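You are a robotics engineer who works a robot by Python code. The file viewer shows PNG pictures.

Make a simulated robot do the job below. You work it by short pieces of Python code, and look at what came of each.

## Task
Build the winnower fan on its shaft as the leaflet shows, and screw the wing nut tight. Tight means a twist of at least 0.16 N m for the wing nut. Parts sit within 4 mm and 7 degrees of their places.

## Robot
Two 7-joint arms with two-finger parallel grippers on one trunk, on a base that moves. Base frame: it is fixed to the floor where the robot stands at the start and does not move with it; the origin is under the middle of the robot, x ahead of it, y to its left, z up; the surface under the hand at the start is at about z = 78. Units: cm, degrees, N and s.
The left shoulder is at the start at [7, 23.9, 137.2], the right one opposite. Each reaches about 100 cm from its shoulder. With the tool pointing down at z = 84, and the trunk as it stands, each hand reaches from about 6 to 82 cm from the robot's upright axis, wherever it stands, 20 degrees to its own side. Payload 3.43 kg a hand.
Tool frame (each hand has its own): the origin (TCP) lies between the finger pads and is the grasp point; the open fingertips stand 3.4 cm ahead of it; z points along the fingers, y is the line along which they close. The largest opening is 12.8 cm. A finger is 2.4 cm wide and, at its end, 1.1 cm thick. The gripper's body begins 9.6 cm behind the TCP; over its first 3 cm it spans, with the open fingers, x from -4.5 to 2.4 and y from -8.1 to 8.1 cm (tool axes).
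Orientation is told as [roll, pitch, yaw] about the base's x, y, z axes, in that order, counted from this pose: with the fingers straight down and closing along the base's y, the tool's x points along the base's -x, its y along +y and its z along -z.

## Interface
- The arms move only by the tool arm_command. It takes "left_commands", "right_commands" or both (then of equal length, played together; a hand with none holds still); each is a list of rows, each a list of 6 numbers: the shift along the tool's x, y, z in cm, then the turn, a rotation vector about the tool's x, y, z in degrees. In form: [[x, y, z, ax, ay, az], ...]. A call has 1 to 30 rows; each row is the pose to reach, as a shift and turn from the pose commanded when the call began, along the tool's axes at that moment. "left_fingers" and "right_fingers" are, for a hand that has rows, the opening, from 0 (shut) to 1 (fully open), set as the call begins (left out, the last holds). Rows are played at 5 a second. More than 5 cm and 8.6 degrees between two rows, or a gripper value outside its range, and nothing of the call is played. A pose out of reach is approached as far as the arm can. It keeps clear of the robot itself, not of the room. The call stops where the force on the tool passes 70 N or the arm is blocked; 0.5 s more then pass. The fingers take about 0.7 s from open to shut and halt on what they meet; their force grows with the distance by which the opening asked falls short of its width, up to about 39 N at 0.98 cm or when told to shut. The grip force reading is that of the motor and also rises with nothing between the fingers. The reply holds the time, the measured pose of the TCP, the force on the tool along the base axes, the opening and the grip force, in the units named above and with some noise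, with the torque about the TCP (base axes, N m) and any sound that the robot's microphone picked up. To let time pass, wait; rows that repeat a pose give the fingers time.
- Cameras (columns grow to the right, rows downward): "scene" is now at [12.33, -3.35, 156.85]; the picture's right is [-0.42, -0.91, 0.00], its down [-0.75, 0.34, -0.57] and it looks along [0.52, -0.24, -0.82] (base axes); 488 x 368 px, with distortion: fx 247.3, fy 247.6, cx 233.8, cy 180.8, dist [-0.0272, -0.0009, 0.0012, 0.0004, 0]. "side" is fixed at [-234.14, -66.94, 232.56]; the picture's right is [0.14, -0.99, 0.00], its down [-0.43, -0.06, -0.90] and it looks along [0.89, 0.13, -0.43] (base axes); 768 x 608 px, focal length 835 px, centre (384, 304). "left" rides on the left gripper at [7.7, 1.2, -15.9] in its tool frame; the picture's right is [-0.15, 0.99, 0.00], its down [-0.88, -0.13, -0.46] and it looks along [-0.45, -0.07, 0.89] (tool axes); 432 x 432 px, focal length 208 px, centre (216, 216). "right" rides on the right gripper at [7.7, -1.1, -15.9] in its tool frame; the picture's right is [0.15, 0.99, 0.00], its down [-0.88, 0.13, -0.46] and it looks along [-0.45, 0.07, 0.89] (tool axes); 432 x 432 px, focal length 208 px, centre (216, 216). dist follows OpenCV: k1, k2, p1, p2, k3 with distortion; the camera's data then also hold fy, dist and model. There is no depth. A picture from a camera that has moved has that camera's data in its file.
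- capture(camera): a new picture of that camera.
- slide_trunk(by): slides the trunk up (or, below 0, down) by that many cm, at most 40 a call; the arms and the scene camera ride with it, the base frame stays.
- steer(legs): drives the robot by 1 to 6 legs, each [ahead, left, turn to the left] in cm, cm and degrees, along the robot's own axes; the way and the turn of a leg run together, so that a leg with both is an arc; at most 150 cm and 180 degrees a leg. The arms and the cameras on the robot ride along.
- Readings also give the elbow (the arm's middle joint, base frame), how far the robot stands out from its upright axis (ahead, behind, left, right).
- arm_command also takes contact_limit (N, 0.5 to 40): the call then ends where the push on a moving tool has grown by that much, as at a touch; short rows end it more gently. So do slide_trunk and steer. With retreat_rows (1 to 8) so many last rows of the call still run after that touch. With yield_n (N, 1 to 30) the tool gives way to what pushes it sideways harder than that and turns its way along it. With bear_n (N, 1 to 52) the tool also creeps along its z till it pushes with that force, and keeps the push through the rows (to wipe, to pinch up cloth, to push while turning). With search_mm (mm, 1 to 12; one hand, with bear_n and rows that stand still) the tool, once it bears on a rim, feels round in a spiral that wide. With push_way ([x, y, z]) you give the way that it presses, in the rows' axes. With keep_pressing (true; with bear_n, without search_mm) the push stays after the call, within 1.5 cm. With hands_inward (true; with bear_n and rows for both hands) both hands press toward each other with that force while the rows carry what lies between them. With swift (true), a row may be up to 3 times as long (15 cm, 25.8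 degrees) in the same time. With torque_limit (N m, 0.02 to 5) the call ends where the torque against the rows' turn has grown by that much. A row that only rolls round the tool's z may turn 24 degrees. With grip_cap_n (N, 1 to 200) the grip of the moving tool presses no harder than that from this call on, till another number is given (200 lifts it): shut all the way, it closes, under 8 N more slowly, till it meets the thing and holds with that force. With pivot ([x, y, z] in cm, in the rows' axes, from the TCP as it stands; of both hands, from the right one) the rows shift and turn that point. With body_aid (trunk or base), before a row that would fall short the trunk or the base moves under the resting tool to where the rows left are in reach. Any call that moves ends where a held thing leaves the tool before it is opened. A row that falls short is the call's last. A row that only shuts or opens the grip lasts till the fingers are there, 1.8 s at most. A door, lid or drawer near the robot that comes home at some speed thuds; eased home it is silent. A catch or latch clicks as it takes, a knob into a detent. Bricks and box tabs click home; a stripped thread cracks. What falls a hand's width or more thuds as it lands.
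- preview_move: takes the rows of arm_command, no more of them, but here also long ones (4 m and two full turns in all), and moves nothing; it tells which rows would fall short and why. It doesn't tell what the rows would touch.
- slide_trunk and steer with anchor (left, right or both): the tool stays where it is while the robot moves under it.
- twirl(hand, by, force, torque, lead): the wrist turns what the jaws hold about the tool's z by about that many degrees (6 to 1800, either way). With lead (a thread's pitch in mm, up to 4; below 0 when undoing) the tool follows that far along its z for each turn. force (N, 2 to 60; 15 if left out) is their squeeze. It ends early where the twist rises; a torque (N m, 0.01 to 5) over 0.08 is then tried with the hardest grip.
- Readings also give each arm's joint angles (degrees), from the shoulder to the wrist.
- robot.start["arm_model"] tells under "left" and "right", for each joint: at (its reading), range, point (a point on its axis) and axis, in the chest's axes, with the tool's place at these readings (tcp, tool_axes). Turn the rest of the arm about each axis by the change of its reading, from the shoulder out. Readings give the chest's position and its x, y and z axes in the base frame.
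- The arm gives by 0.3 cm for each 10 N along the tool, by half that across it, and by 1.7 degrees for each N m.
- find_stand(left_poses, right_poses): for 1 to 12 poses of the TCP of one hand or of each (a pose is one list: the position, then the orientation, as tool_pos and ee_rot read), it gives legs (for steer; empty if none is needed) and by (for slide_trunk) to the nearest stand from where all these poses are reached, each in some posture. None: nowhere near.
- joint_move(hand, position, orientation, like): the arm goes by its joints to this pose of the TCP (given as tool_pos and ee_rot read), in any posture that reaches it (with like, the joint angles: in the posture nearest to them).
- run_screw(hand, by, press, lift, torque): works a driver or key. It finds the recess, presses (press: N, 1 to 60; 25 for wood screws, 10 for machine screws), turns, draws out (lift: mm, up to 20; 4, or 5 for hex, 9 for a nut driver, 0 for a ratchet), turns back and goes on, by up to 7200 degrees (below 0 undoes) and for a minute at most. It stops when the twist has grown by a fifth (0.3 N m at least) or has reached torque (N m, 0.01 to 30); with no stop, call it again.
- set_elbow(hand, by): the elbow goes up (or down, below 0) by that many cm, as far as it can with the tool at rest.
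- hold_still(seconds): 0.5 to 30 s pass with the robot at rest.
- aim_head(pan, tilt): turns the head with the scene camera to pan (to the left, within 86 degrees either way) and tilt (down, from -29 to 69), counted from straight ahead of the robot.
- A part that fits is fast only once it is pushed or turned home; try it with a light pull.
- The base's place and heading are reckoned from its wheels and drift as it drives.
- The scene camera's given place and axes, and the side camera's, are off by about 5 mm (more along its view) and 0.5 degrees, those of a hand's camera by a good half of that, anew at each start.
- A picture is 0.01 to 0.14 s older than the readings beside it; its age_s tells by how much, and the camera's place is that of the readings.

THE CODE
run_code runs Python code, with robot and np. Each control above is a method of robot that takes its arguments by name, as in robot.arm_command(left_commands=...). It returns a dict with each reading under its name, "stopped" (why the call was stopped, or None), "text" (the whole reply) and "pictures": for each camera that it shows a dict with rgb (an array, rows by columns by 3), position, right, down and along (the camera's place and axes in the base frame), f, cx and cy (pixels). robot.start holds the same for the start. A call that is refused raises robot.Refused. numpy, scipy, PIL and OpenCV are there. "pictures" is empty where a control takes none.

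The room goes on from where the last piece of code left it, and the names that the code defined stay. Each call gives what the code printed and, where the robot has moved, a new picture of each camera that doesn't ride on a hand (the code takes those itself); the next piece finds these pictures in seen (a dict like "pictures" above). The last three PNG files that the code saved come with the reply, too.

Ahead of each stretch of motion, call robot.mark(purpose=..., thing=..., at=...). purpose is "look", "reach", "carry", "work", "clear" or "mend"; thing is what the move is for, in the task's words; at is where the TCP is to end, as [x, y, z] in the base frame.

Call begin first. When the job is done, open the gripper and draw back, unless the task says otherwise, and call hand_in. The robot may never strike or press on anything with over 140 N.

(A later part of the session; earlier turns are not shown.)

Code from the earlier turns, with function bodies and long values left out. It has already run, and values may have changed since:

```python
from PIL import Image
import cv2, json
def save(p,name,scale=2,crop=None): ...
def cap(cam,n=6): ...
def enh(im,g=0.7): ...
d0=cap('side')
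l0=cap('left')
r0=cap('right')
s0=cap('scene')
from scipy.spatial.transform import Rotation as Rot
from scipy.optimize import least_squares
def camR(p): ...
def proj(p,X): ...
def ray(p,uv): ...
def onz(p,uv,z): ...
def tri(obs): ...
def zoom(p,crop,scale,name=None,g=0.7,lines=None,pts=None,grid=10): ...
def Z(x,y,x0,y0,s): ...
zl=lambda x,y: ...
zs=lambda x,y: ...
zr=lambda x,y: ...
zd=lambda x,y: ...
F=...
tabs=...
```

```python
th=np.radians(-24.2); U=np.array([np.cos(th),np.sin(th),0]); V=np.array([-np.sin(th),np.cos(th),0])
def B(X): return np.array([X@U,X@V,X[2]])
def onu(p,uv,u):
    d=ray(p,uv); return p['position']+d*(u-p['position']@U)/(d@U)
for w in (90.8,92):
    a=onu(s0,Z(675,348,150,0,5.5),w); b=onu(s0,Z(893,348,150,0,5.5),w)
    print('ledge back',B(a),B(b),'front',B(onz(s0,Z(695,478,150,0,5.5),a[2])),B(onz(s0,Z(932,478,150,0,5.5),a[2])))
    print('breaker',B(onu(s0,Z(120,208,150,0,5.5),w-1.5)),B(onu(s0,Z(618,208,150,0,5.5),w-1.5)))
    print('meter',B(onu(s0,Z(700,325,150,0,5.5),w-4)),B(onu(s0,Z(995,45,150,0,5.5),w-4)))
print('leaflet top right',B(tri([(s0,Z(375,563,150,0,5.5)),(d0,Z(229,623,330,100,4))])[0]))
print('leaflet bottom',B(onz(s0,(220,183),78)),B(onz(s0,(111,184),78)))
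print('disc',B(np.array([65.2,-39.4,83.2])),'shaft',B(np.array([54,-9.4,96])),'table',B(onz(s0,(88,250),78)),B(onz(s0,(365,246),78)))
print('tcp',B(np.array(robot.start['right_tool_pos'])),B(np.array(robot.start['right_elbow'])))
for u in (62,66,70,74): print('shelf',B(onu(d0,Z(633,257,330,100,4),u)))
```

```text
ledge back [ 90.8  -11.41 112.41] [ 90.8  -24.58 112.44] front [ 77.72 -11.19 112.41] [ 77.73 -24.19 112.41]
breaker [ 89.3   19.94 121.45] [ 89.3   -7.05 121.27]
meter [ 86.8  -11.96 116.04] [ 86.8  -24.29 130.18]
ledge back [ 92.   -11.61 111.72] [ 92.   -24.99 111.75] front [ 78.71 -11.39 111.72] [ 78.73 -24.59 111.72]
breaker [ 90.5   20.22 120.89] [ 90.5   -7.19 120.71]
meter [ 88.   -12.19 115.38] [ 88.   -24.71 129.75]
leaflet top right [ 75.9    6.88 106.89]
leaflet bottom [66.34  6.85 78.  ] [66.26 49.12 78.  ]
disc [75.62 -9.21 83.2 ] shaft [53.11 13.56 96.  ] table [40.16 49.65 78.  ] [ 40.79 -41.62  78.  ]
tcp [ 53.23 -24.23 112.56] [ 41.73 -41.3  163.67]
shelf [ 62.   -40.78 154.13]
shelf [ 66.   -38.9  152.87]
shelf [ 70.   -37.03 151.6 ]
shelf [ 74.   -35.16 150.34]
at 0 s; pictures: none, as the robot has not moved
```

```python
def onv(p,uv,v):
    d=ray(p,uv); return p['position']+d*(v-p['position']@V)/(d@V)
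zoom(r0,(0,0,260,280),4,'a.png',grid=20)
zoom(s0,(300,0,488,368),3,'b.png',grid=20)
R0t=np.diag([-1.,1,-1])
def Rtool(rpy): return Rot.from_euler('xyz',rpy,degrees=True).as_matrix()@R0t
def rpy_of(R): return Rot.from_matrix(R@R0t.T).as_euler('xyz',degrees=True)
AM=robot.start['arm_model']
def fk(hand,q,st=None):
    st=st or robot.start
    m=AM[hand]; R=np.eye(3); t=np.zeros(3); pts=[]
    for i in range(7):
        p=np.array(m['point'][i]); a=np.array(m['axis'][i]); a=a/np.linalg.norm(a)
        pts.append(R@p+t)
        Ri=Rot.from_rotvec(a*np.radians(q[i]-m['at'][i])).as_matrix()
        t=R@(p-Ri@p)+t; R=R@Ri
    tcp=R@np.array(m['tcp'])+t; Rt=R@np.array(m['tool_axes']).T
    C=np.array(st['chest axes']).T; c=np.array(st['chest position'])
    return C@tcp+c, C@Rt, np.array(pts)@C.T+c
print(fk('right',robot.start['right_joint angles']))
def rel(P0,R0_,P,R): return list(R0_.T@(np.array(P)-P0))+list(Rot.from_matrix(R0_.T@R).as_rotvec(degrees=True))
Pr=np.array(robot.start['right_tool_pos']); Rr=Rtool(robot.start['right_ee_rot'])
pv=robot.preview_move(right_commands=[rel(Pr,Rr,[64,-39.5,87],Rtool([0,-30,6]))])
print(pv)
for v in (-42,-44,-46): print('fridge corner',B(onv(d0,Z(482,367,330,100,4),v)), 'bottom',B(onv(d0,(437,567),v)))
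print(B(onz(d0,(437,567),0)),B(onz(d0,(598,608),0)))
```

```text
(array([ 38.16, -43.88, 112.88]), array([[-1.,  0.,  0.],
       [ 0.,  1., -0.],
       [-0., -0., -1.]]), array([[  6.91, -16.35, 137.23],
       [  6.91, -23.96, 137.23],
       [ 10.36, -33.04, 145.65],
       [ 21.15, -54.69, 163.67],
       [ 28.31, -52.58, 155.24],
       [ 38.09, -43.84, 136.48],
       [ 38.11, -43.85, 130.98]]))
{'stopped': None, 'text': 'right hand would fall short: row 1 (row 1: joint 1, 2 at its end (1 is at the shoulder); short by 9.9 cm and 9.0 degrees; another posture of the arm reaches the last pose; with body_aid the robot looks for a place from which the rows are in reach)', 'right hand would fall short': 'row 1 (row 1: joint 1, 2 at its end (1 is at the shoulder); short by 9.9 cm and 9.0 degrees; another posture of the arm reaches the last pose; with body_aid the robot looks for a place from which the rows are in reach)', 'pictures': {}}
fridge corner [ 33.3  -42.   152.62] bottom [ 33.53 -42.     1.34]
fridge corner [ 29.49 -44.   154.01] bottom [ 29.71 -44.     5.36]
fridge corner [ 25.68 -46.   155.4 ] bottom [ 25.89 -46.     9.38]
[ 34.79 -41.34   0.  ] [  48.02 -101.32   -0.  ]
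at 0 s; pictures: scene, side, a.png, b.png
```

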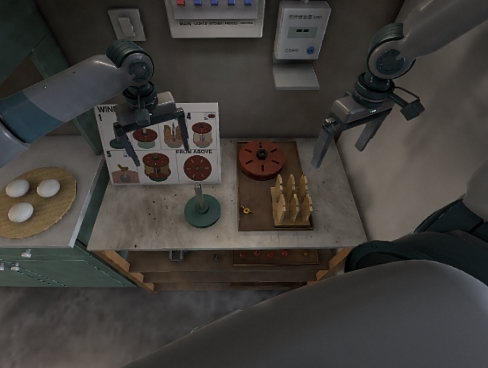

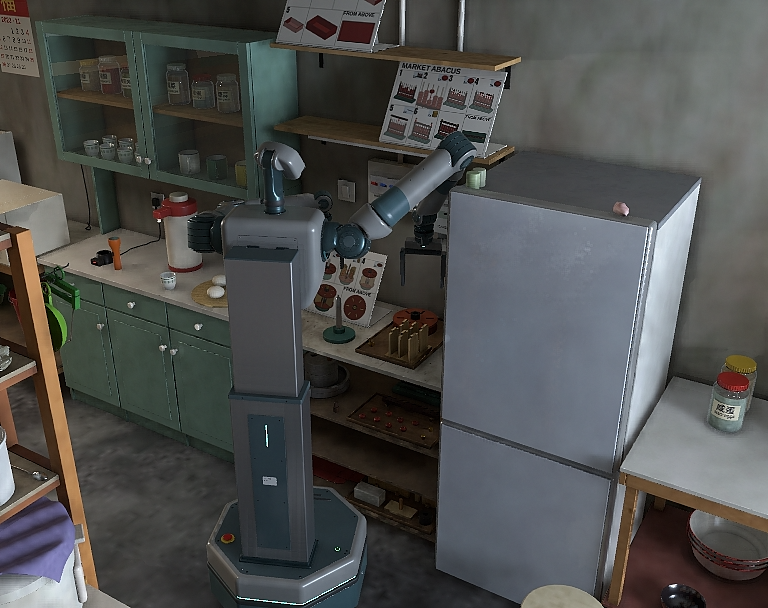

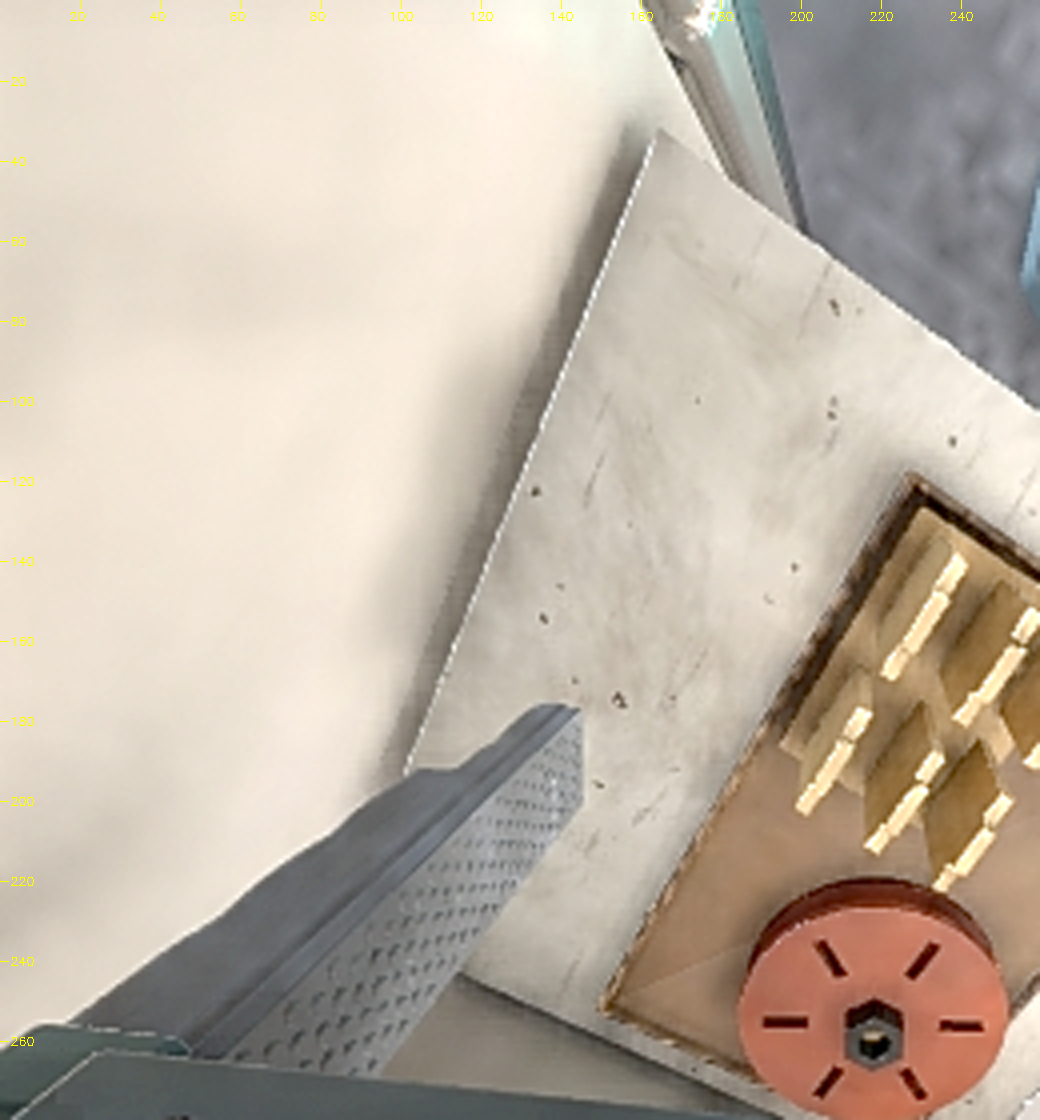

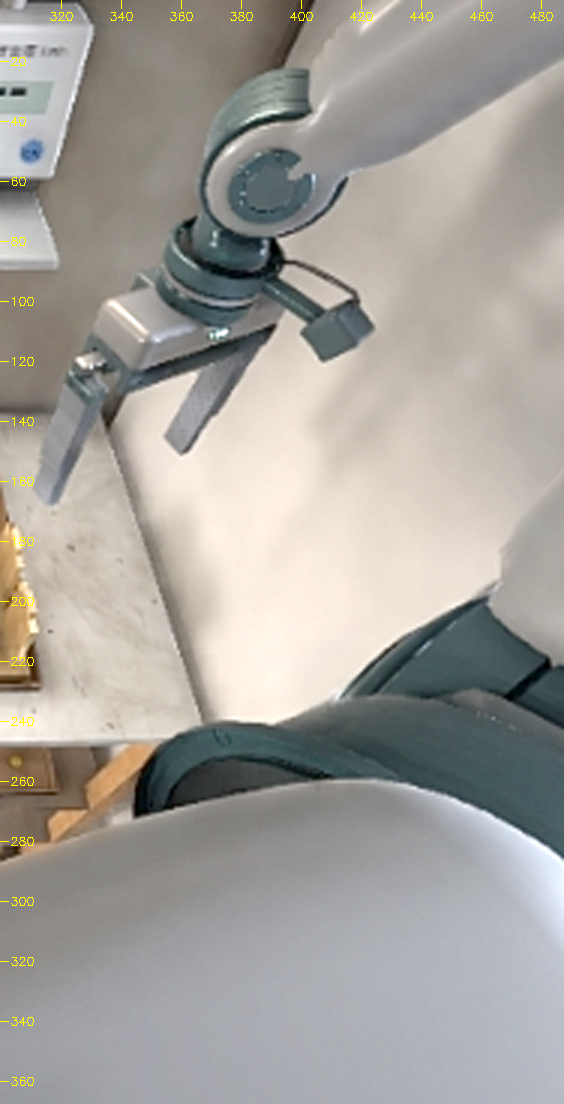

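```python
def W(b): return b[0]*U+b[1]*V+np.array([0,0,b[2]])
def stand(u,v,hd=-24.2,dz=0):
    Rz=Rot.from_euler('z',hd,degrees=True).as_matrix()
    return {'chest axes':(Rz@np.array(robot.start['chest axes']).T).T,'chest position':W([u,v,137.19+dz])+Rz@np.array([0.3,0,0])}
def ik(hand,P,R,q0,st,wq=0.002,ez=None):
    rg=np.array(AM[hand]['range']); q0=np.clip(np.array(q0,float),rg[:,0]+1.1,rg[:,1]-1.1)
    def f(q):
        p,r,pts=fk(hand,q,st)
        e=[p-P,Rot.from_matrix(r@R.T).as_rotvec()*30,(q-q0)*wq]
        if ez is not None: e.append([0.3*(pts[3][2]-ez)])
        return np.concatenate(e)
    s=least_squares(f,q0,bounds=(rg[:,0]+1,rg[:,1]-1))
    return s.x,np.linalg.norm(s.fun[:6])
def Rb(yaw,tilt=0): # yaw in the base frame; tilt>0 leans the wrist to the camera side
    return Rtool([0,-tilt,yaw])
st=stand(0,20)
qn=[60,25,-60,85,70,-80,60]
keys={'disc':(W([75.6,-9.2,84.2])+np.array([-1.25,-.13,2.2]),Rb(6.1,30)),'disc2':(W([74.5,-8.6,86.4]),Rb(-53.9,30)),'shaft':(W([52,13,86]),Rb(6,30)),'bladeN':(W([51.3,-22,89]),Rb(-24)),'bladeF':(W([59.3,-22,100]),Rb(-24)),'slot':(W([47,13.6,92]),Rb(-24)),'pre':(W([45,-10,108]),Rb(0,15))}
for k,(P,R) in keys.items():
    for ez in (115,125,135,145):
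        q,e=ik('right',P,R,qn,st,ez=ez); print(k,ez,q.round(0),round(e,2),B(fk('right',q,st)[2][3]).round(0))
```

```text
disc 115 [ 48.  39. -63.  71.  63. -49.  -4.] 0.0 [ 34. -28. 115.]
disc 125 [  71.   41. -107.   71.   80.  -28.    8.] 0.0 [ 39. -29. 125.]
disc 135 [  88.   30. -146.   72.  113.   -6.    0.] 0.15 [ 45. -24. 133.]
disc 145 [  89.   31. -146.   73.  104.   -7.    9.] 0.9 [ 44. -24. 134.]
disc2 115 [ 53.  30. -73.  75.  31. -71.  80.] 0.0 [ 38. -23. 115.]
disc2 125 [  73.   30. -111.   75.   47.  -58.   99.] 0.0 [ 44. -22. 125.]
disc2 135 [  89.   19. -146.   75.   60.  -40.  117.] 0.12 [ 48. -16. 134.]
disc2 145 [  90.   19. -146.   76.   60.  -40.  117.] 0.89 [ 48. -16. 134.]
shaft 115 [ 54.  34. -97. 114.  24. -63.  64.] 0.0 [ 37. -25. 115.]
shaft 125 [  75.   27. -125.  114.   21.  -54.   90.] 0.0 [ 44. -21. 125.]
shaft 135 [  88.   15. -146.  114.   14.  -47.  116.] 0.2 [ 49. -13. 133.]
shaft 145 [  89.   15. -146.  114.   16.  -46.  115.] 1.11 [ 49. -13. 134.]
bladeN 115 [ 28.  55. -41. 101.  58. -89.  32.] 0.0 [ 21. -37. 115.]
bladeN 125 [ 56.  63. -83. 101.  70. -70.  41.] 0.0 [ 26. -40. 125.]
bladeN 135 [  90.   57. -132.  101.   80.  -49.   47.] 0.0 [ 32. -38. 135.]
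bladeN 145 [  98.   52. -146.  101.   85.  -41.   49.] 0.35 [ 35. -36. 139.]
bladeF 115 [  39.   46.  -30.   94.   57. -108.   25.] 0.0 [ 29. -33. 115.]
bladeF 125 [ 59.  57. -65.  94.  73. -89.  33.] 0.0 [ 30. -38. 125.]
bladeF 135 [  87.   58. -107.   94.   87.  -71.   37.] 0.0 [ 32. -38. 135.]
bladeF 145 [ 110.   48. -146.   94.  104.  -49.   34.] 0.0 [ 36. -34. 145.]
slot 115 [ 56.  26. -82. 112.  59. -94.  83.] 0.0 [ 40. -19. 115.]
slot 125 [  73.   25. -105.  112.   67.  -76.   92.] 0.0 [ 45. -19. 125.]
slot 135 [  90.   17. -127.  112.   74.  -56.   99.] 0.0 [ 48. -14. 135.]
slot 145 [ 102.    4. -146.  112.   80.  -35.  106.] 0.12 [ 49.  -5. 144.]
pre 115 [  29.   53.  -25.  138.   64. -107.   33.] 0.0 [ 22. -37. 115.]
pre 125 [ 47.  65. -52. 138.  68. -90.  41.] 0.0 [ 23. -42. 125.]
pre 135 [ 84.  69. -96. 138.  69. -73.  48.] 0.0 [ 25. -43. 135.]
pre 145 [ 117.   62. -137.  138.   68.  -57.   55.] 0.0 [ 27. -41. 145.]
at 0 s; pictures: none, as the robot has not moved
```

```python
zoom(d0,(20,0,330,330),3.2,'a.png',grid=20)
for v in (50,53,56): print('cab front top',B(onv(d0,(248,42),v)),'low',B(onv(d0,(251,195),v)),'back',B(onv(d0,(298,150),v)))
print('back',B(onu(d0,(298,150),91)),B(onu(s0,(78,130),91)))
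st=stand(0,28)
def fridge_d(X):
    b=B(X); return np.linalg.norm([max(32-b[0],0),max(b[1]+42.5,0),max(b[2]-153,0)])
keys['pre']=(W([52,-8,106]),Rb(6,20))
for k,(P,R) in keys.items():
    for ez in (115,125,135):
        q,e=ik('right',P,R,qn,st,ez=ez); el=fk('right',q,st)[2][3]; print(k,ez,q.round(0),round(e,2),B(el).round(0),fridge_d(el).round(0))
qa=np.array(robot.start['right_joint angles'])
qb,e=ik('right',*keys['pre'],qn,st,ez=128)
for s in np.linspace(0,1,11):
    p,r,pts=fk('right',qa+(qb-qa)*s,st); print(round(s,1),B(p).round(0),rpy_of(r).round(0),B(pts[3]).round(0),fridge_d(pts[3]).round(0),fridge_d(pts[5]).round(0))
```

```text
cab front top [ 49.53  50.   187.89] low [ 45.29  50.   131.94] back [ 75.37  50.   142.61]
cab front top [ 52.94  53.   187.24] low [ 48.65  53.   130.49] back [ 79.16  53.   141.3 ]
cab front top [ 56.36  56.   186.59] low [ 52.    56.   129.03] back [ 82.95  56.   140.  ]
back [ 91.    62.37 137.23] [91.   68.37 83.09]
disc 115 [ 46.  42. -55.  65.  69. -50. -18.] 0.0 [ 32. -22. 115.] 20.0
disc 125 [  69.   45. -104.   65.   96.  -28.  -13.] 0.0 [ 37. -24. 125.] 19.0
disc 135 [  87.   36. -146.   66.  158.  -11.  -49.] 0.21 [ 42. -19. 133.] 23.0
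disc2 115 [ 50.  36. -67.  74.  32. -67.  72.] 0.0 [ 36. -19. 115.] 24.0
disc2 125 [  72.   37. -108.   74.   47.  -53.   92.] 0.0 [ 41. -19. 125.] 24.0
disc2 135 [  88.   26. -146.   74.   58.  -35.  111.] 0.12 [ 46. -13. 134.] 29.0
shaft 115 [ 47.  45. -87. 116.  26. -59.  53.] 0.0 [ 31. -24. 115.] 19.0
shaft 125 [  72.   40. -122.  116.   19.  -49.   81.] 0.0 [ 39. -21. 125.] 21.0
shaft 135 [  87.   28. -146.  116.    9.  -44.  109.] 0.21 [ 45. -14. 133.] 28.0
bladeN 115 [ 22.  56. -29.  94.  59. -89.  19.] 0.0 [ 19. -31. 115.] 18.0
bladeN 125 [ 49.  67. -73.  94.  72. -70.  28.] 0.0 [ 22. -34. 125.] 13.0
bladeN 135 [  90.   63. -131.   94.   86.  -49.   32.] 0.0 [ 28. -33. 135.] 10.0
bladeF 115 [  36.   47.  -21.   87.   54. -108.   12.] 0.0 [ 27. -27. 115.] 17.0
bladeF 125 [ 55.  61. -58.  87.  73. -89.  22.] 0.0 [ 27. -32. 125.] 12.0
bladeF 135 [  87.   63. -107.   87.   89.  -70.   25.] 0.0 [ 29. -32. 135.] 11.0
slot 115 [ 51.  36. -76. 116.  58. -94.  75.] 0.0 [ 36. -18. 115.] 24.0
slot 125 [  72.   36. -103.  116.   65.  -76.   85.] 0.0 [ 41. -18. 125.] 24.0
slot 135 [  90.   29. -128.  116.   71.  -57.   93.] 0.0 [ 46. -14. 135.] 28.0
pre 115 [ 23.  55. -17. 124.  63. -96.  10.] 0.0 [ 20. -30. 115.] 17.0
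pre 125 [ 40.  68. -45. 124.  69. -78.  18.] 0.0 [ 20. -35. 125.] 14.0
pre 135 [ 83.  73. -98. 124.  72. -61.  24.] 0.0 [ 22. -36. 135.] 12.0
0.0 [ 38. -16. 113.] [ -0.  -0. -24.] [ 21. -26. 164.] 22.0 27.0
0.1 [ 38. -18. 113.] [  1.  -3. -25.] [ 17. -30. 162.] 22.0 24.0
0.2 [ 38. -20. 113.] [  2.  -5. -25.] [ 13. -33. 159.] 22.0 22.0
0.3 [ 38. -21. 112.] [  3.  -7. -25.] [ 10. -35. 155.] 23.0 20.0
0.4 [ 38. -22. 110.] [  4.  -9. -23.] [  8. -37. 150.] 25.0 19.0
0.5 [ 39. -21. 109.] [  5. -11. -21.] [  7. -38. 146.] 25.0 19.0
0.6 [ 41. -20. 107.] [  6. -13. -18.] [  8. -39. 141.] 24.0 20.0
0.7 [ 43. -17. 106.] [  6. -15. -13.] [ 10. -39. 137.] 23.0 21.0
0.8 [ 46. -15. 105.] [  5. -17.  -8.] [ 13. -38. 133.] 20.0 24.0
0.9 [ 49. -12. 105.] [  3. -18.  -1.] [ 16. -37. 130.] 17.0 27.0
1.0 [ 52.  -8. 106.] [ -0. -20.   6.] [ 21. -35. 128.] 14.0 30.0
at 0 s; pictures: a.png
```

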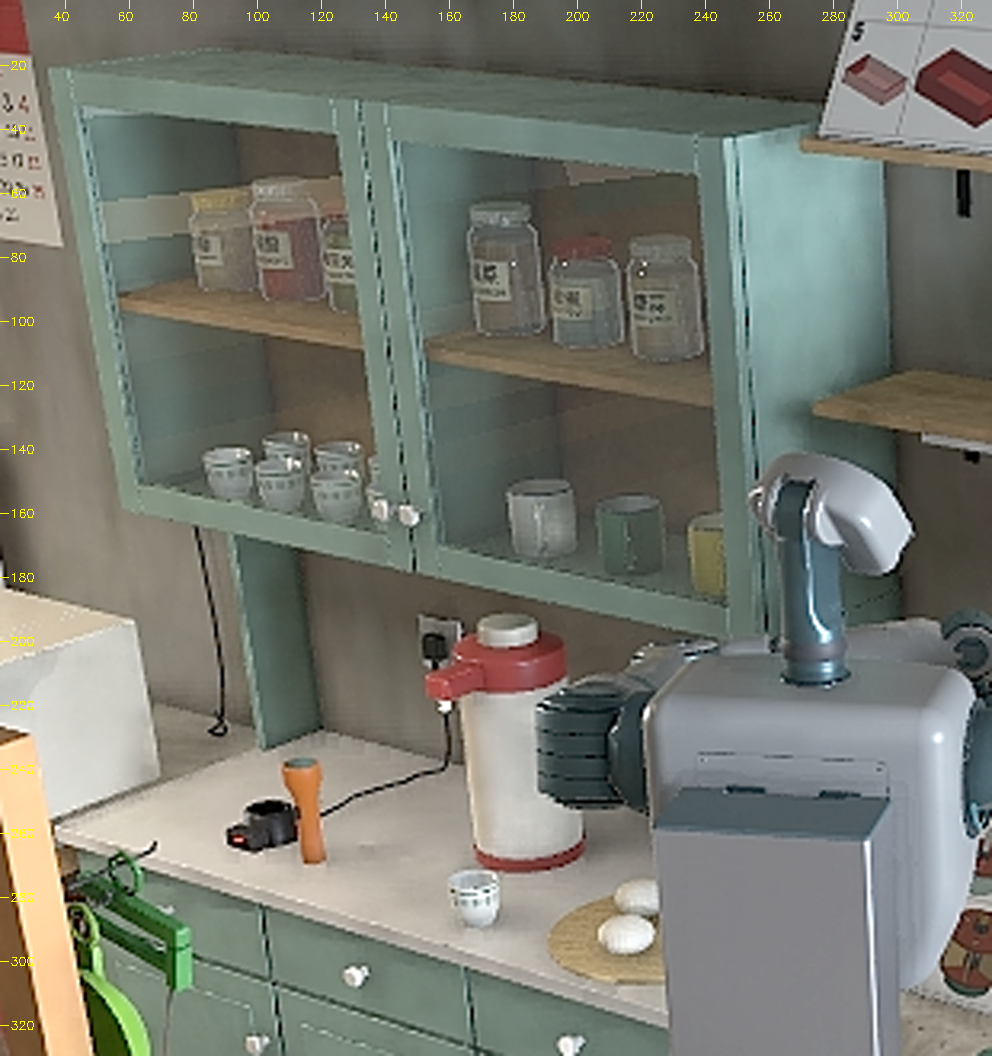

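```python
def show(r):
    global last
    last=r
    print(r['text'])
robot.mark(purpose='reach',thing='first disc',at=list(W([36.6,-16,112.5])))
show(robot.steer(legs=[[3.94,28.0,-24.2]]))
l1=cap('left'); r1=cap('right'); s1=cap('scene'); st1=last
save(enh(l1['rgb']),'a.png',2.5); save(enh(r1['rgb']),'b.png',2.5)
```

```text
clock: 2.5
left_tool_pos: [64.45, -2.39, 107.72]
left_ee_rot: [0.0, 0.1, -24.1]
left_ft_force: [-0.3, 0.4, 0.3]
left_wrist_torque: [-0.02, 0.02, 0.02]
left_grip_width: 12.81
left_gripper_force: 0.1
left_joint angles: [78.7, 10.0, -81.7, 85.5, 78.2, -95.3, 74.2]
left_elbow: [65.9, 31.59, 129.44]
right_tool_pos: [26.76, -29.87, 112.74]
right_ee_rot: [-0.1, 0.1, -24.2]
right_ft_force: [-0.1, -0.2, 0.6]
right_wrist_torque: [0.02, 0.01, 0.01]
right_grip_width: 12.8
right_gripper_force: 0.1
right_joint angles: [-22.2, 135.1, -12.0, 133.8, 102.2, -35.0, 41.8]
right_elbow: [6.54, -32.78, 163.46]
trunk travel left (down, up): [-85.2, 8.8]
robot x, y, heading: [9.21, 25.54, -23.9]
stands out: [66.6, 29.9, 35.1, 63.4]
chest position: [9.92, 25.7, 137.12]
chest axes: [[0.9126, -0.4089, -0.0039], [0.4089, 0.9126, 0.0005], [0.0034, -0.0021, 1.0]]
head pan, tilt: [-24.7, 55.0]
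at 2 s; pictures: scene, side, a.png, b.png
```

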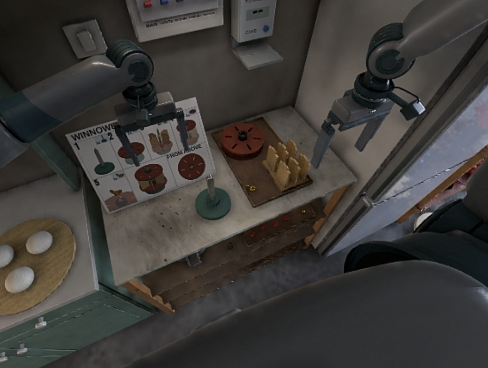

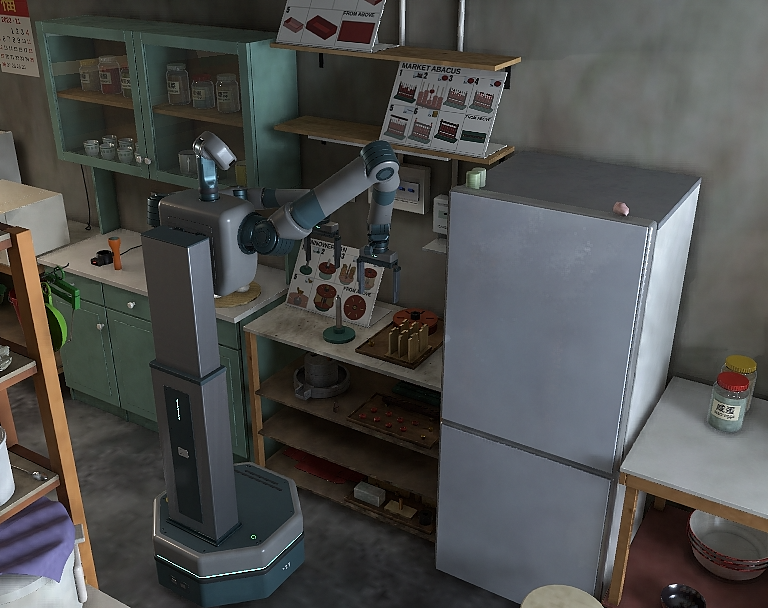

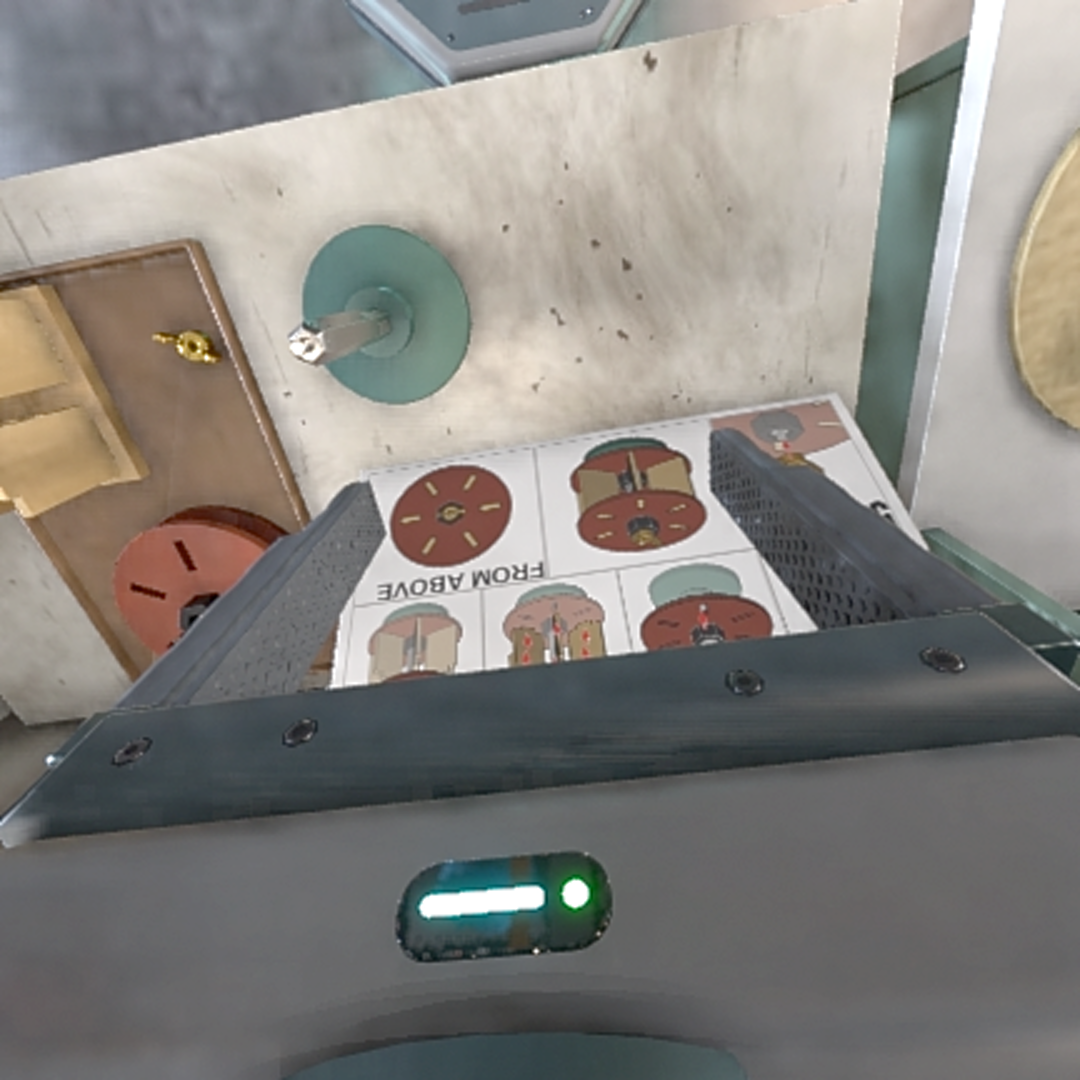

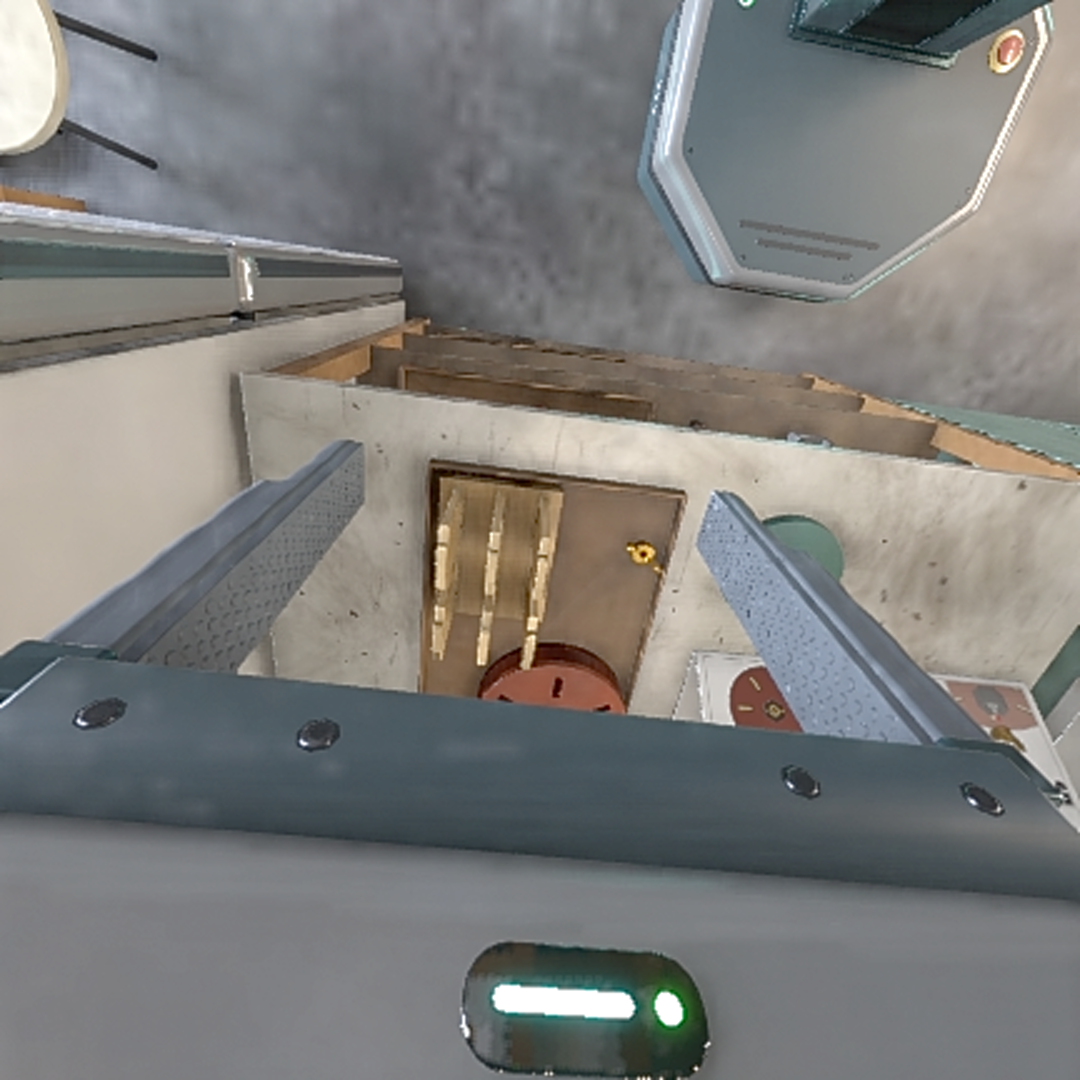

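```python
for i in range(5):
    c=robot.capture(camera='left')['pictures']['left']; print(c['position'],np.round(c['along']*100,2),c['age_s'],c['rgb'][100:102,100:103,0].ravel())
zoom(l1,(105,85,195,170),12,'a.png')
zoom(s1,(60,95,225,220),8,'b.png')
zoom(l0,(135,72,215,155),12,'c.png')
```

```text
[ 57.91   1.77 123.8 ] [ 38.26 -24.41 -89.11] 0.038 [121 121 122 122 122 123]
[ 57.91   1.77 123.8 ] [ 38.26 -24.41 -89.11] 0.038 [107 108 109 109 108 109]
[ 57.91   1.77 123.8 ] [ 38.26 -24.41 -89.11] 0.038 [115 114 116 115 115 117]
[ 57.91   1.77 123.8 ] [ 38.26 -24.41 -89.11] 0.038 [117 117 118 117 119 120]
[ 57.91   1.77 123.8 ] [ 38.26 -24.41 -89.11] 0.038 [121 122 121 120 122 125]
at 2 s; pictures: a.png, b.png, c.png
```

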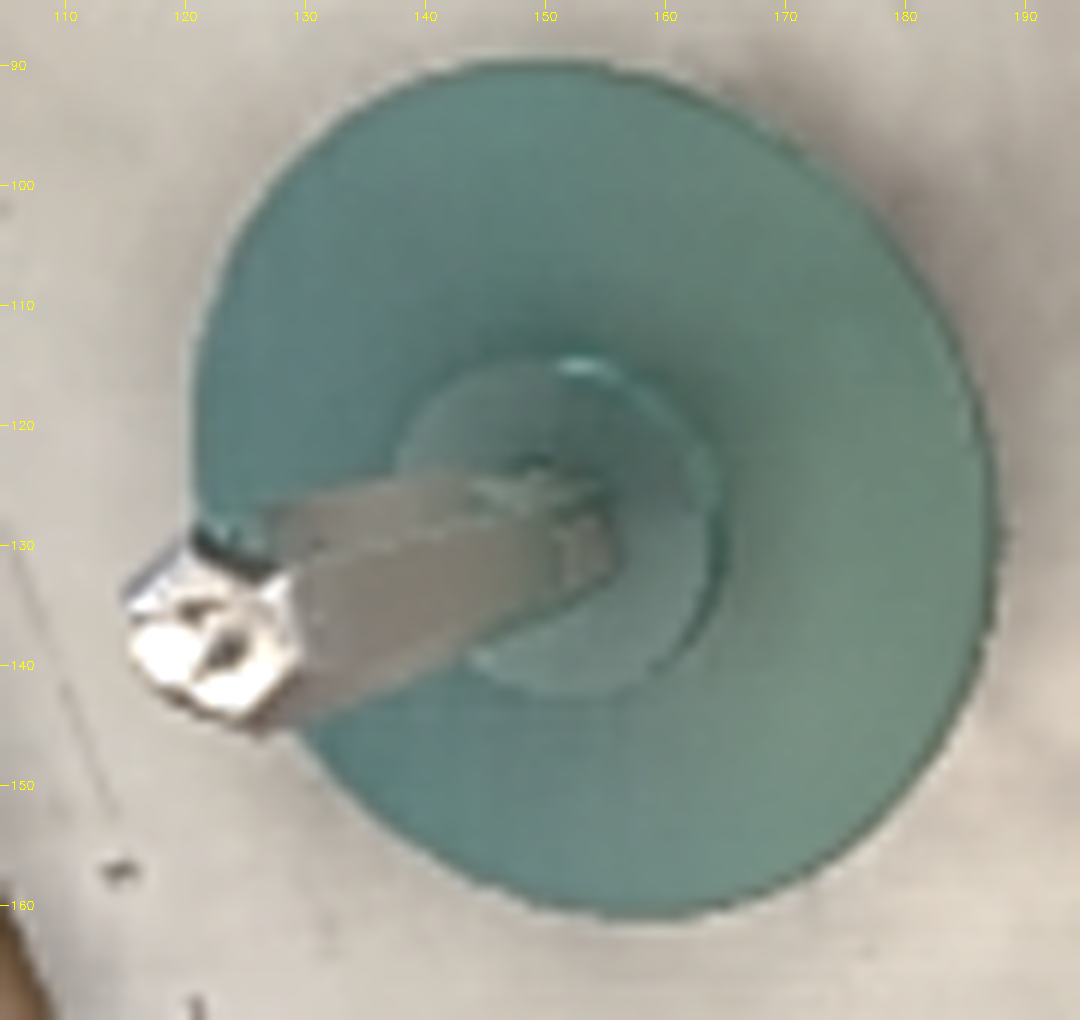

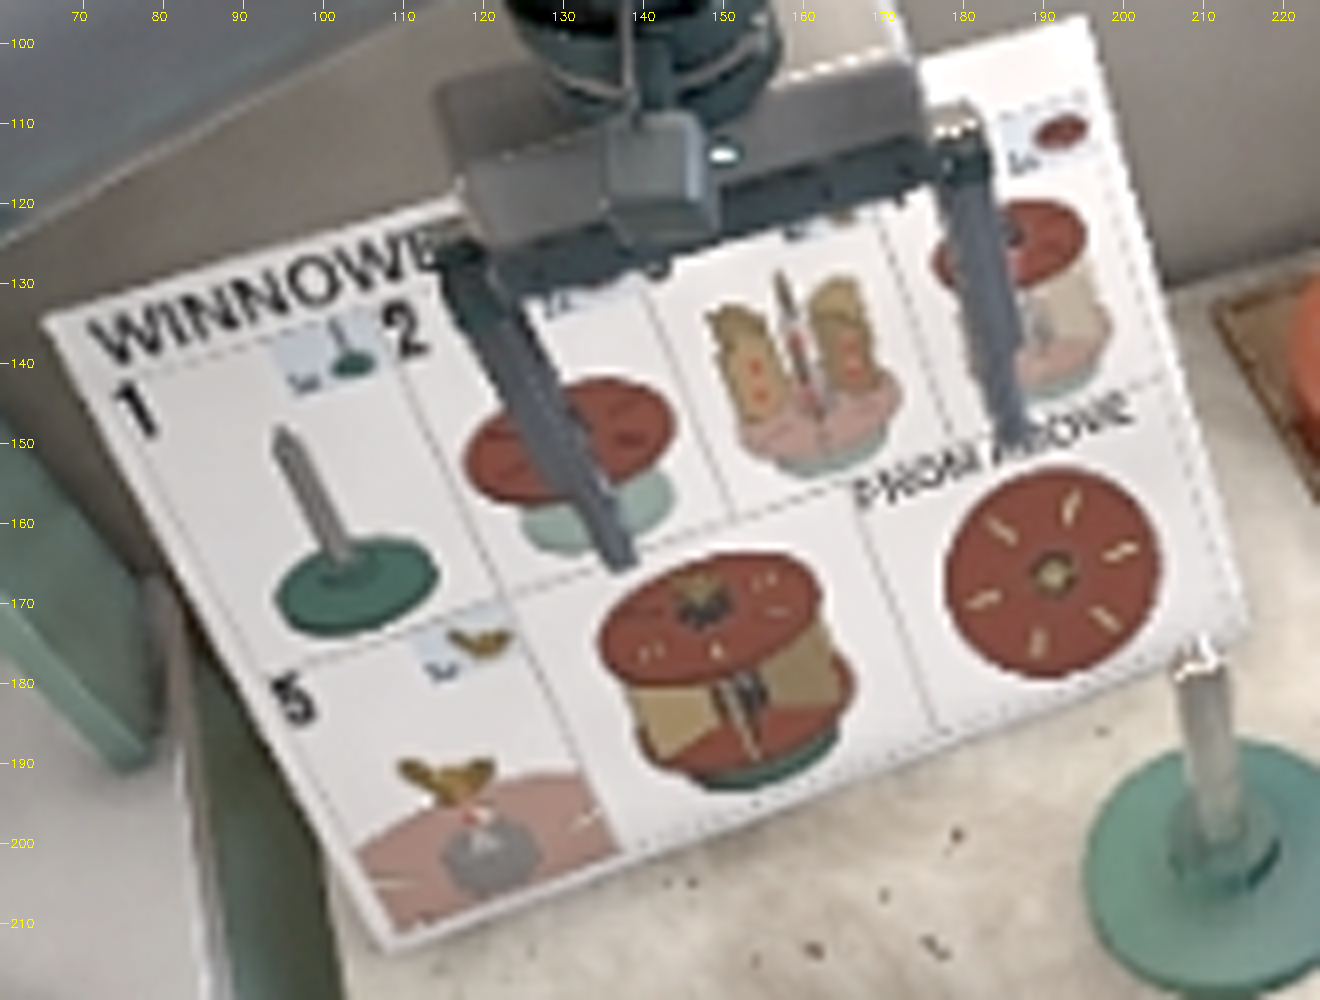

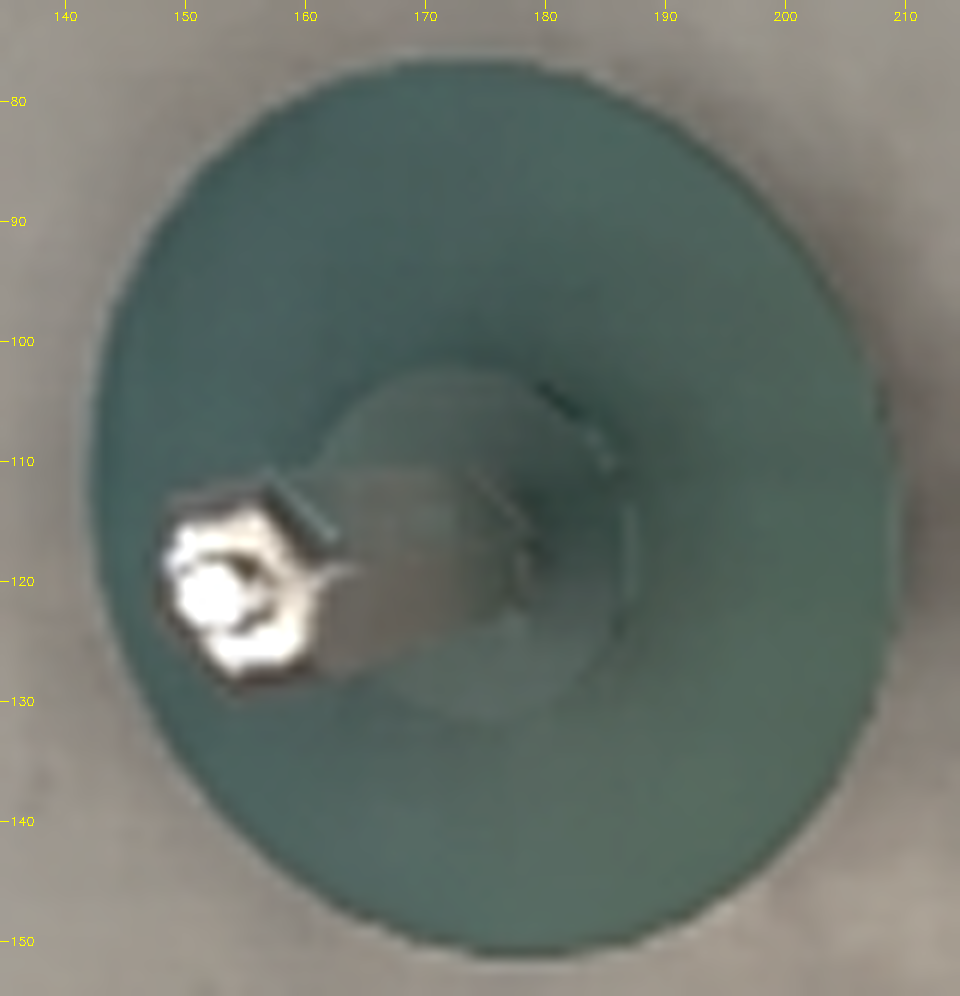

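```python
# hand camera mounts: use the camera's stated pose as a low-noise reading of the tool pose
MT={}
for h,ps,rs in (('left',(l0,l1),(robot.start,st1)),('right',(r0,r1),(robot.start,st1))):
    Rm=Rot.from_matrix([Rtool(r[h+'_ee_rot']).T@camR(p).T for p,r in zip(ps,rs)]).mean()
    tm=[Rtool(r[h+'_ee_rot']).T@(p['position']-np.array(r[h+'_tool_pos'])) for p,r in zip(ps,rs)]
    print(h,tm,Rm.as_matrix().T*100)
    MT[h]=[np.array([7.7,1.2,-15.9]) if h=='left' else np.array([7.7,-1.1,-15.9]),Rm.as_matrix()]
def tool_of(p,h):
    R=camR(p).T@MT[h][1].T; return p['position']-R@MT[h][0],R
def pose(h):
    return tool_of(robot.capture(camera=h)['pictures'][h],h)
P,R=W([57,-5,104]),Rb(-45,20)
qb,e=ik('right',P,R,qn,st1,ez=123); print(qb,e)
qa=np.array(st1['right_joint angles'])
ok=True
for s in np.linspace(0,1,11):
    p,r,pts=fk('right',qa+(qb-qa)*s,st1); print(round(s,1),B(p).round(0),rpy_of(r).round(0),B(pts[3]).round(0),fridge_d(pts[3]).round(0),fridge_d(pts[5]).round(0))
    ok&=fridge_d(pts[3])>12 and p[2]>100
if ok:
    robot.mark(purpose='reach',thing='first disc',at=list(P))
    show(robot.joint_move(hand='right',position=list(P),orientation=list(rpy_of(R)),like=list(qb)))
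    r2=cap('right'); st2=last; save(enh(r2['rgb']),'a.png',2.5); print(tool_of(r2,'right')[0],P)
```

```text
left [array([  7.61,   1.01, -15.83]), array([  7.7 ,   1.13, -16.07])] [[-14.81  98.9   -0.09]
 [-88.03 -13.23 -45.56]
 [-45.07  -6.67  89.02]]
right [array([  7.64,  -1.28, -15.93]), array([  7.55,  -1.24, -15.73])] [[ 14.62  98.92  -0.24]
 [-88.08  12.91 -45.56]
 [-45.04   6.88  89.02]]
[ 56.32  53.5  -63.52 117.08  52.41 -92.89  76.99] 0.0005986537121341382
0.0 [ 36. -16. 113.] [ -0.  -0. -24.] [ 19. -27. 164.] 23.0 26.0
0.1 [ 36. -20. 113.] [ -0.  -3. -31.] [ 14. -31. 161.] 22.0 23.0
0.2 [ 36. -23. 111.] [  1.  -5. -36.] [ 10. -34. 156.] 23.0 20.0
0.3 [ 36. -24. 109.] [  2.  -6. -41.] [  8. -37. 151.] 25.0 18.0
0.4 [ 36. -24. 107.] [  3.  -6. -45.] [  7. -38. 145.] 26.0 18.0
0.5 [ 38. -23. 104.] [  4.  -7. -47.] [  7. -39. 139.] 25.0 19.0
0.6 [ 41. -21. 102.] [  5.  -7. -49.] [  9. -39. 134.] 23.0 21.0
0.7 [ 44. -18. 101.] [  4.  -9. -49.] [ 13. -38. 129.] 20.0 24.0
0.8 [ 48. -14. 100.] [  4. -11. -48.] [ 18. -36. 125.] 16.0 29.0
0.9 [ 53. -10. 102.] [  2. -15. -47.] [ 23. -33. 123.] 13.0 34.0
1.0 [ 57.  -5. 104.] [ -0. -20. -45.] [ 29. -29. 123.] 14.0 40.0
clock: 7.6
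left_tool_pos: [64.37, -2.48, 107.85]
left_ee_rot: [0.1, 0.1, -24.1]
left_ft_force: [0.2, -0.8, -0.4]
left_wrist_torque: [-0.03, -0.02, 0.03]
left_grip_width: 12.81
left_gripper_force: 0.0
left_joint angles: [78.8, 10.0, -81.6, 85.6, 78.3, -95.4, 74.3]
left_elbow: [65.47, 31.55, 129.41]
right_tool_pos: [49.9, -27.91, 104.04]
right_ee_rot: [0.1, -19.8, -44.9]
right_ft_force: [0.7, -0.3, -0.2]
right_wrist_torque: [-0.01, 0.01, -0.03]
right_grip_width: 12.8
right_gripper_force: 0.1
right_joint angles: [55.1, 53.1, -61.6, 118.4, 52.0, -94.6, 77.2]
right_elbow: [14.61, -37.94, 122.39]
trunk travel left (down, up): [-85.2, 8.8]
robot x, y, heading: [9.21, 25.54, -23.9]
stands out: [66.6, 29.9, 35.0, 64.8]
chest position: [9.88, 25.45, 137.06]
chest axes: [[0.9125, -0.409, -0.0043], [0.409, 0.9125, 0.0014], [0.0034, -0.003, 1.0]]
head pan, tilt: [-24.7, 55.0]
[ 50.03 -27.96 104.16] [ 49.94 -27.93 104.  ]
at 8 s; pictures: scene, side, a.png
```

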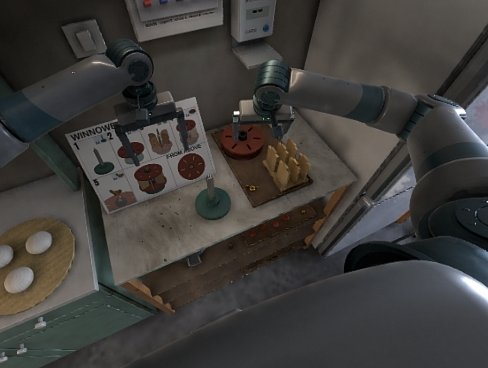

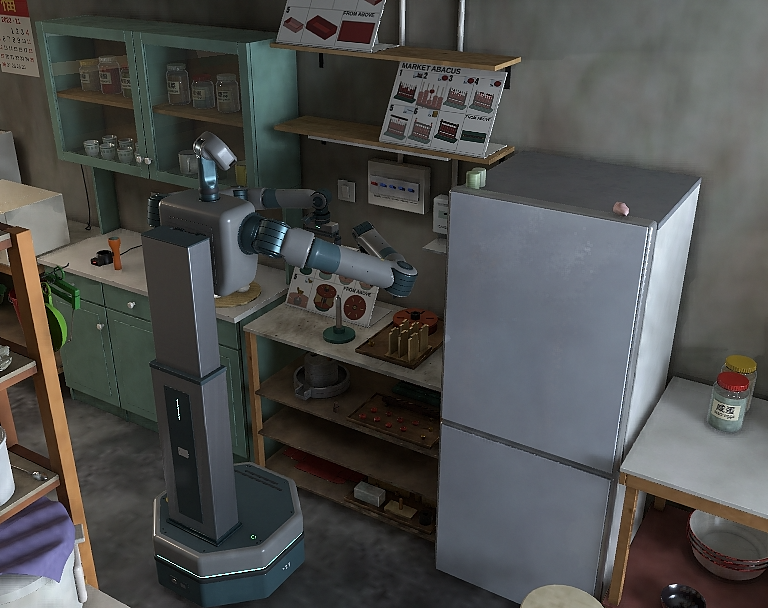

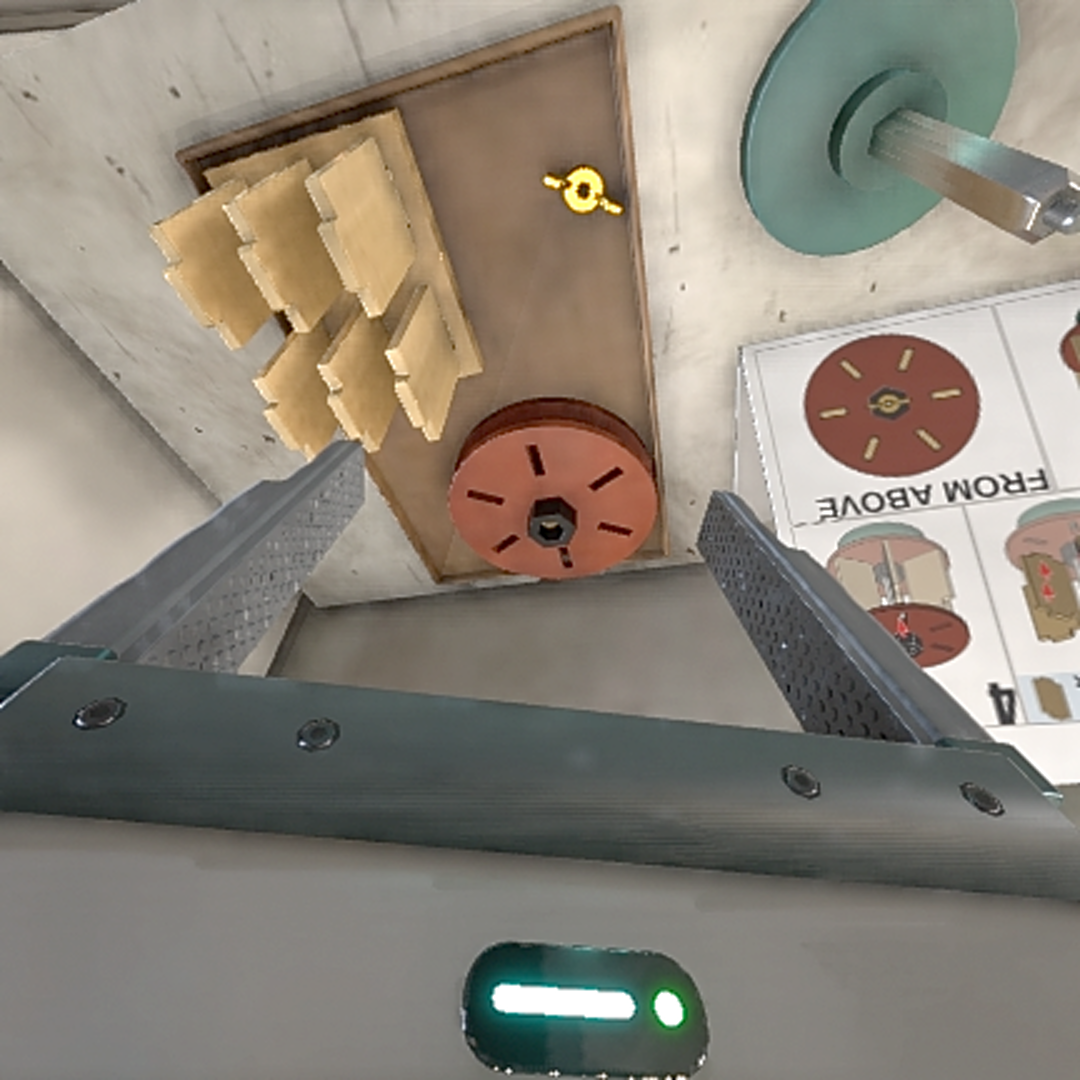

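```python
r2=cap('right',10)
zoom(r2,(290,0,432,110),9,'a.png')
zoom(r2,(55,35,200,195),7,'b.png')
zoom(r2,(170,150,275,240),11,'c.png')
```

```text
at 8 s; pictures: a.png, b.png, c.png
```

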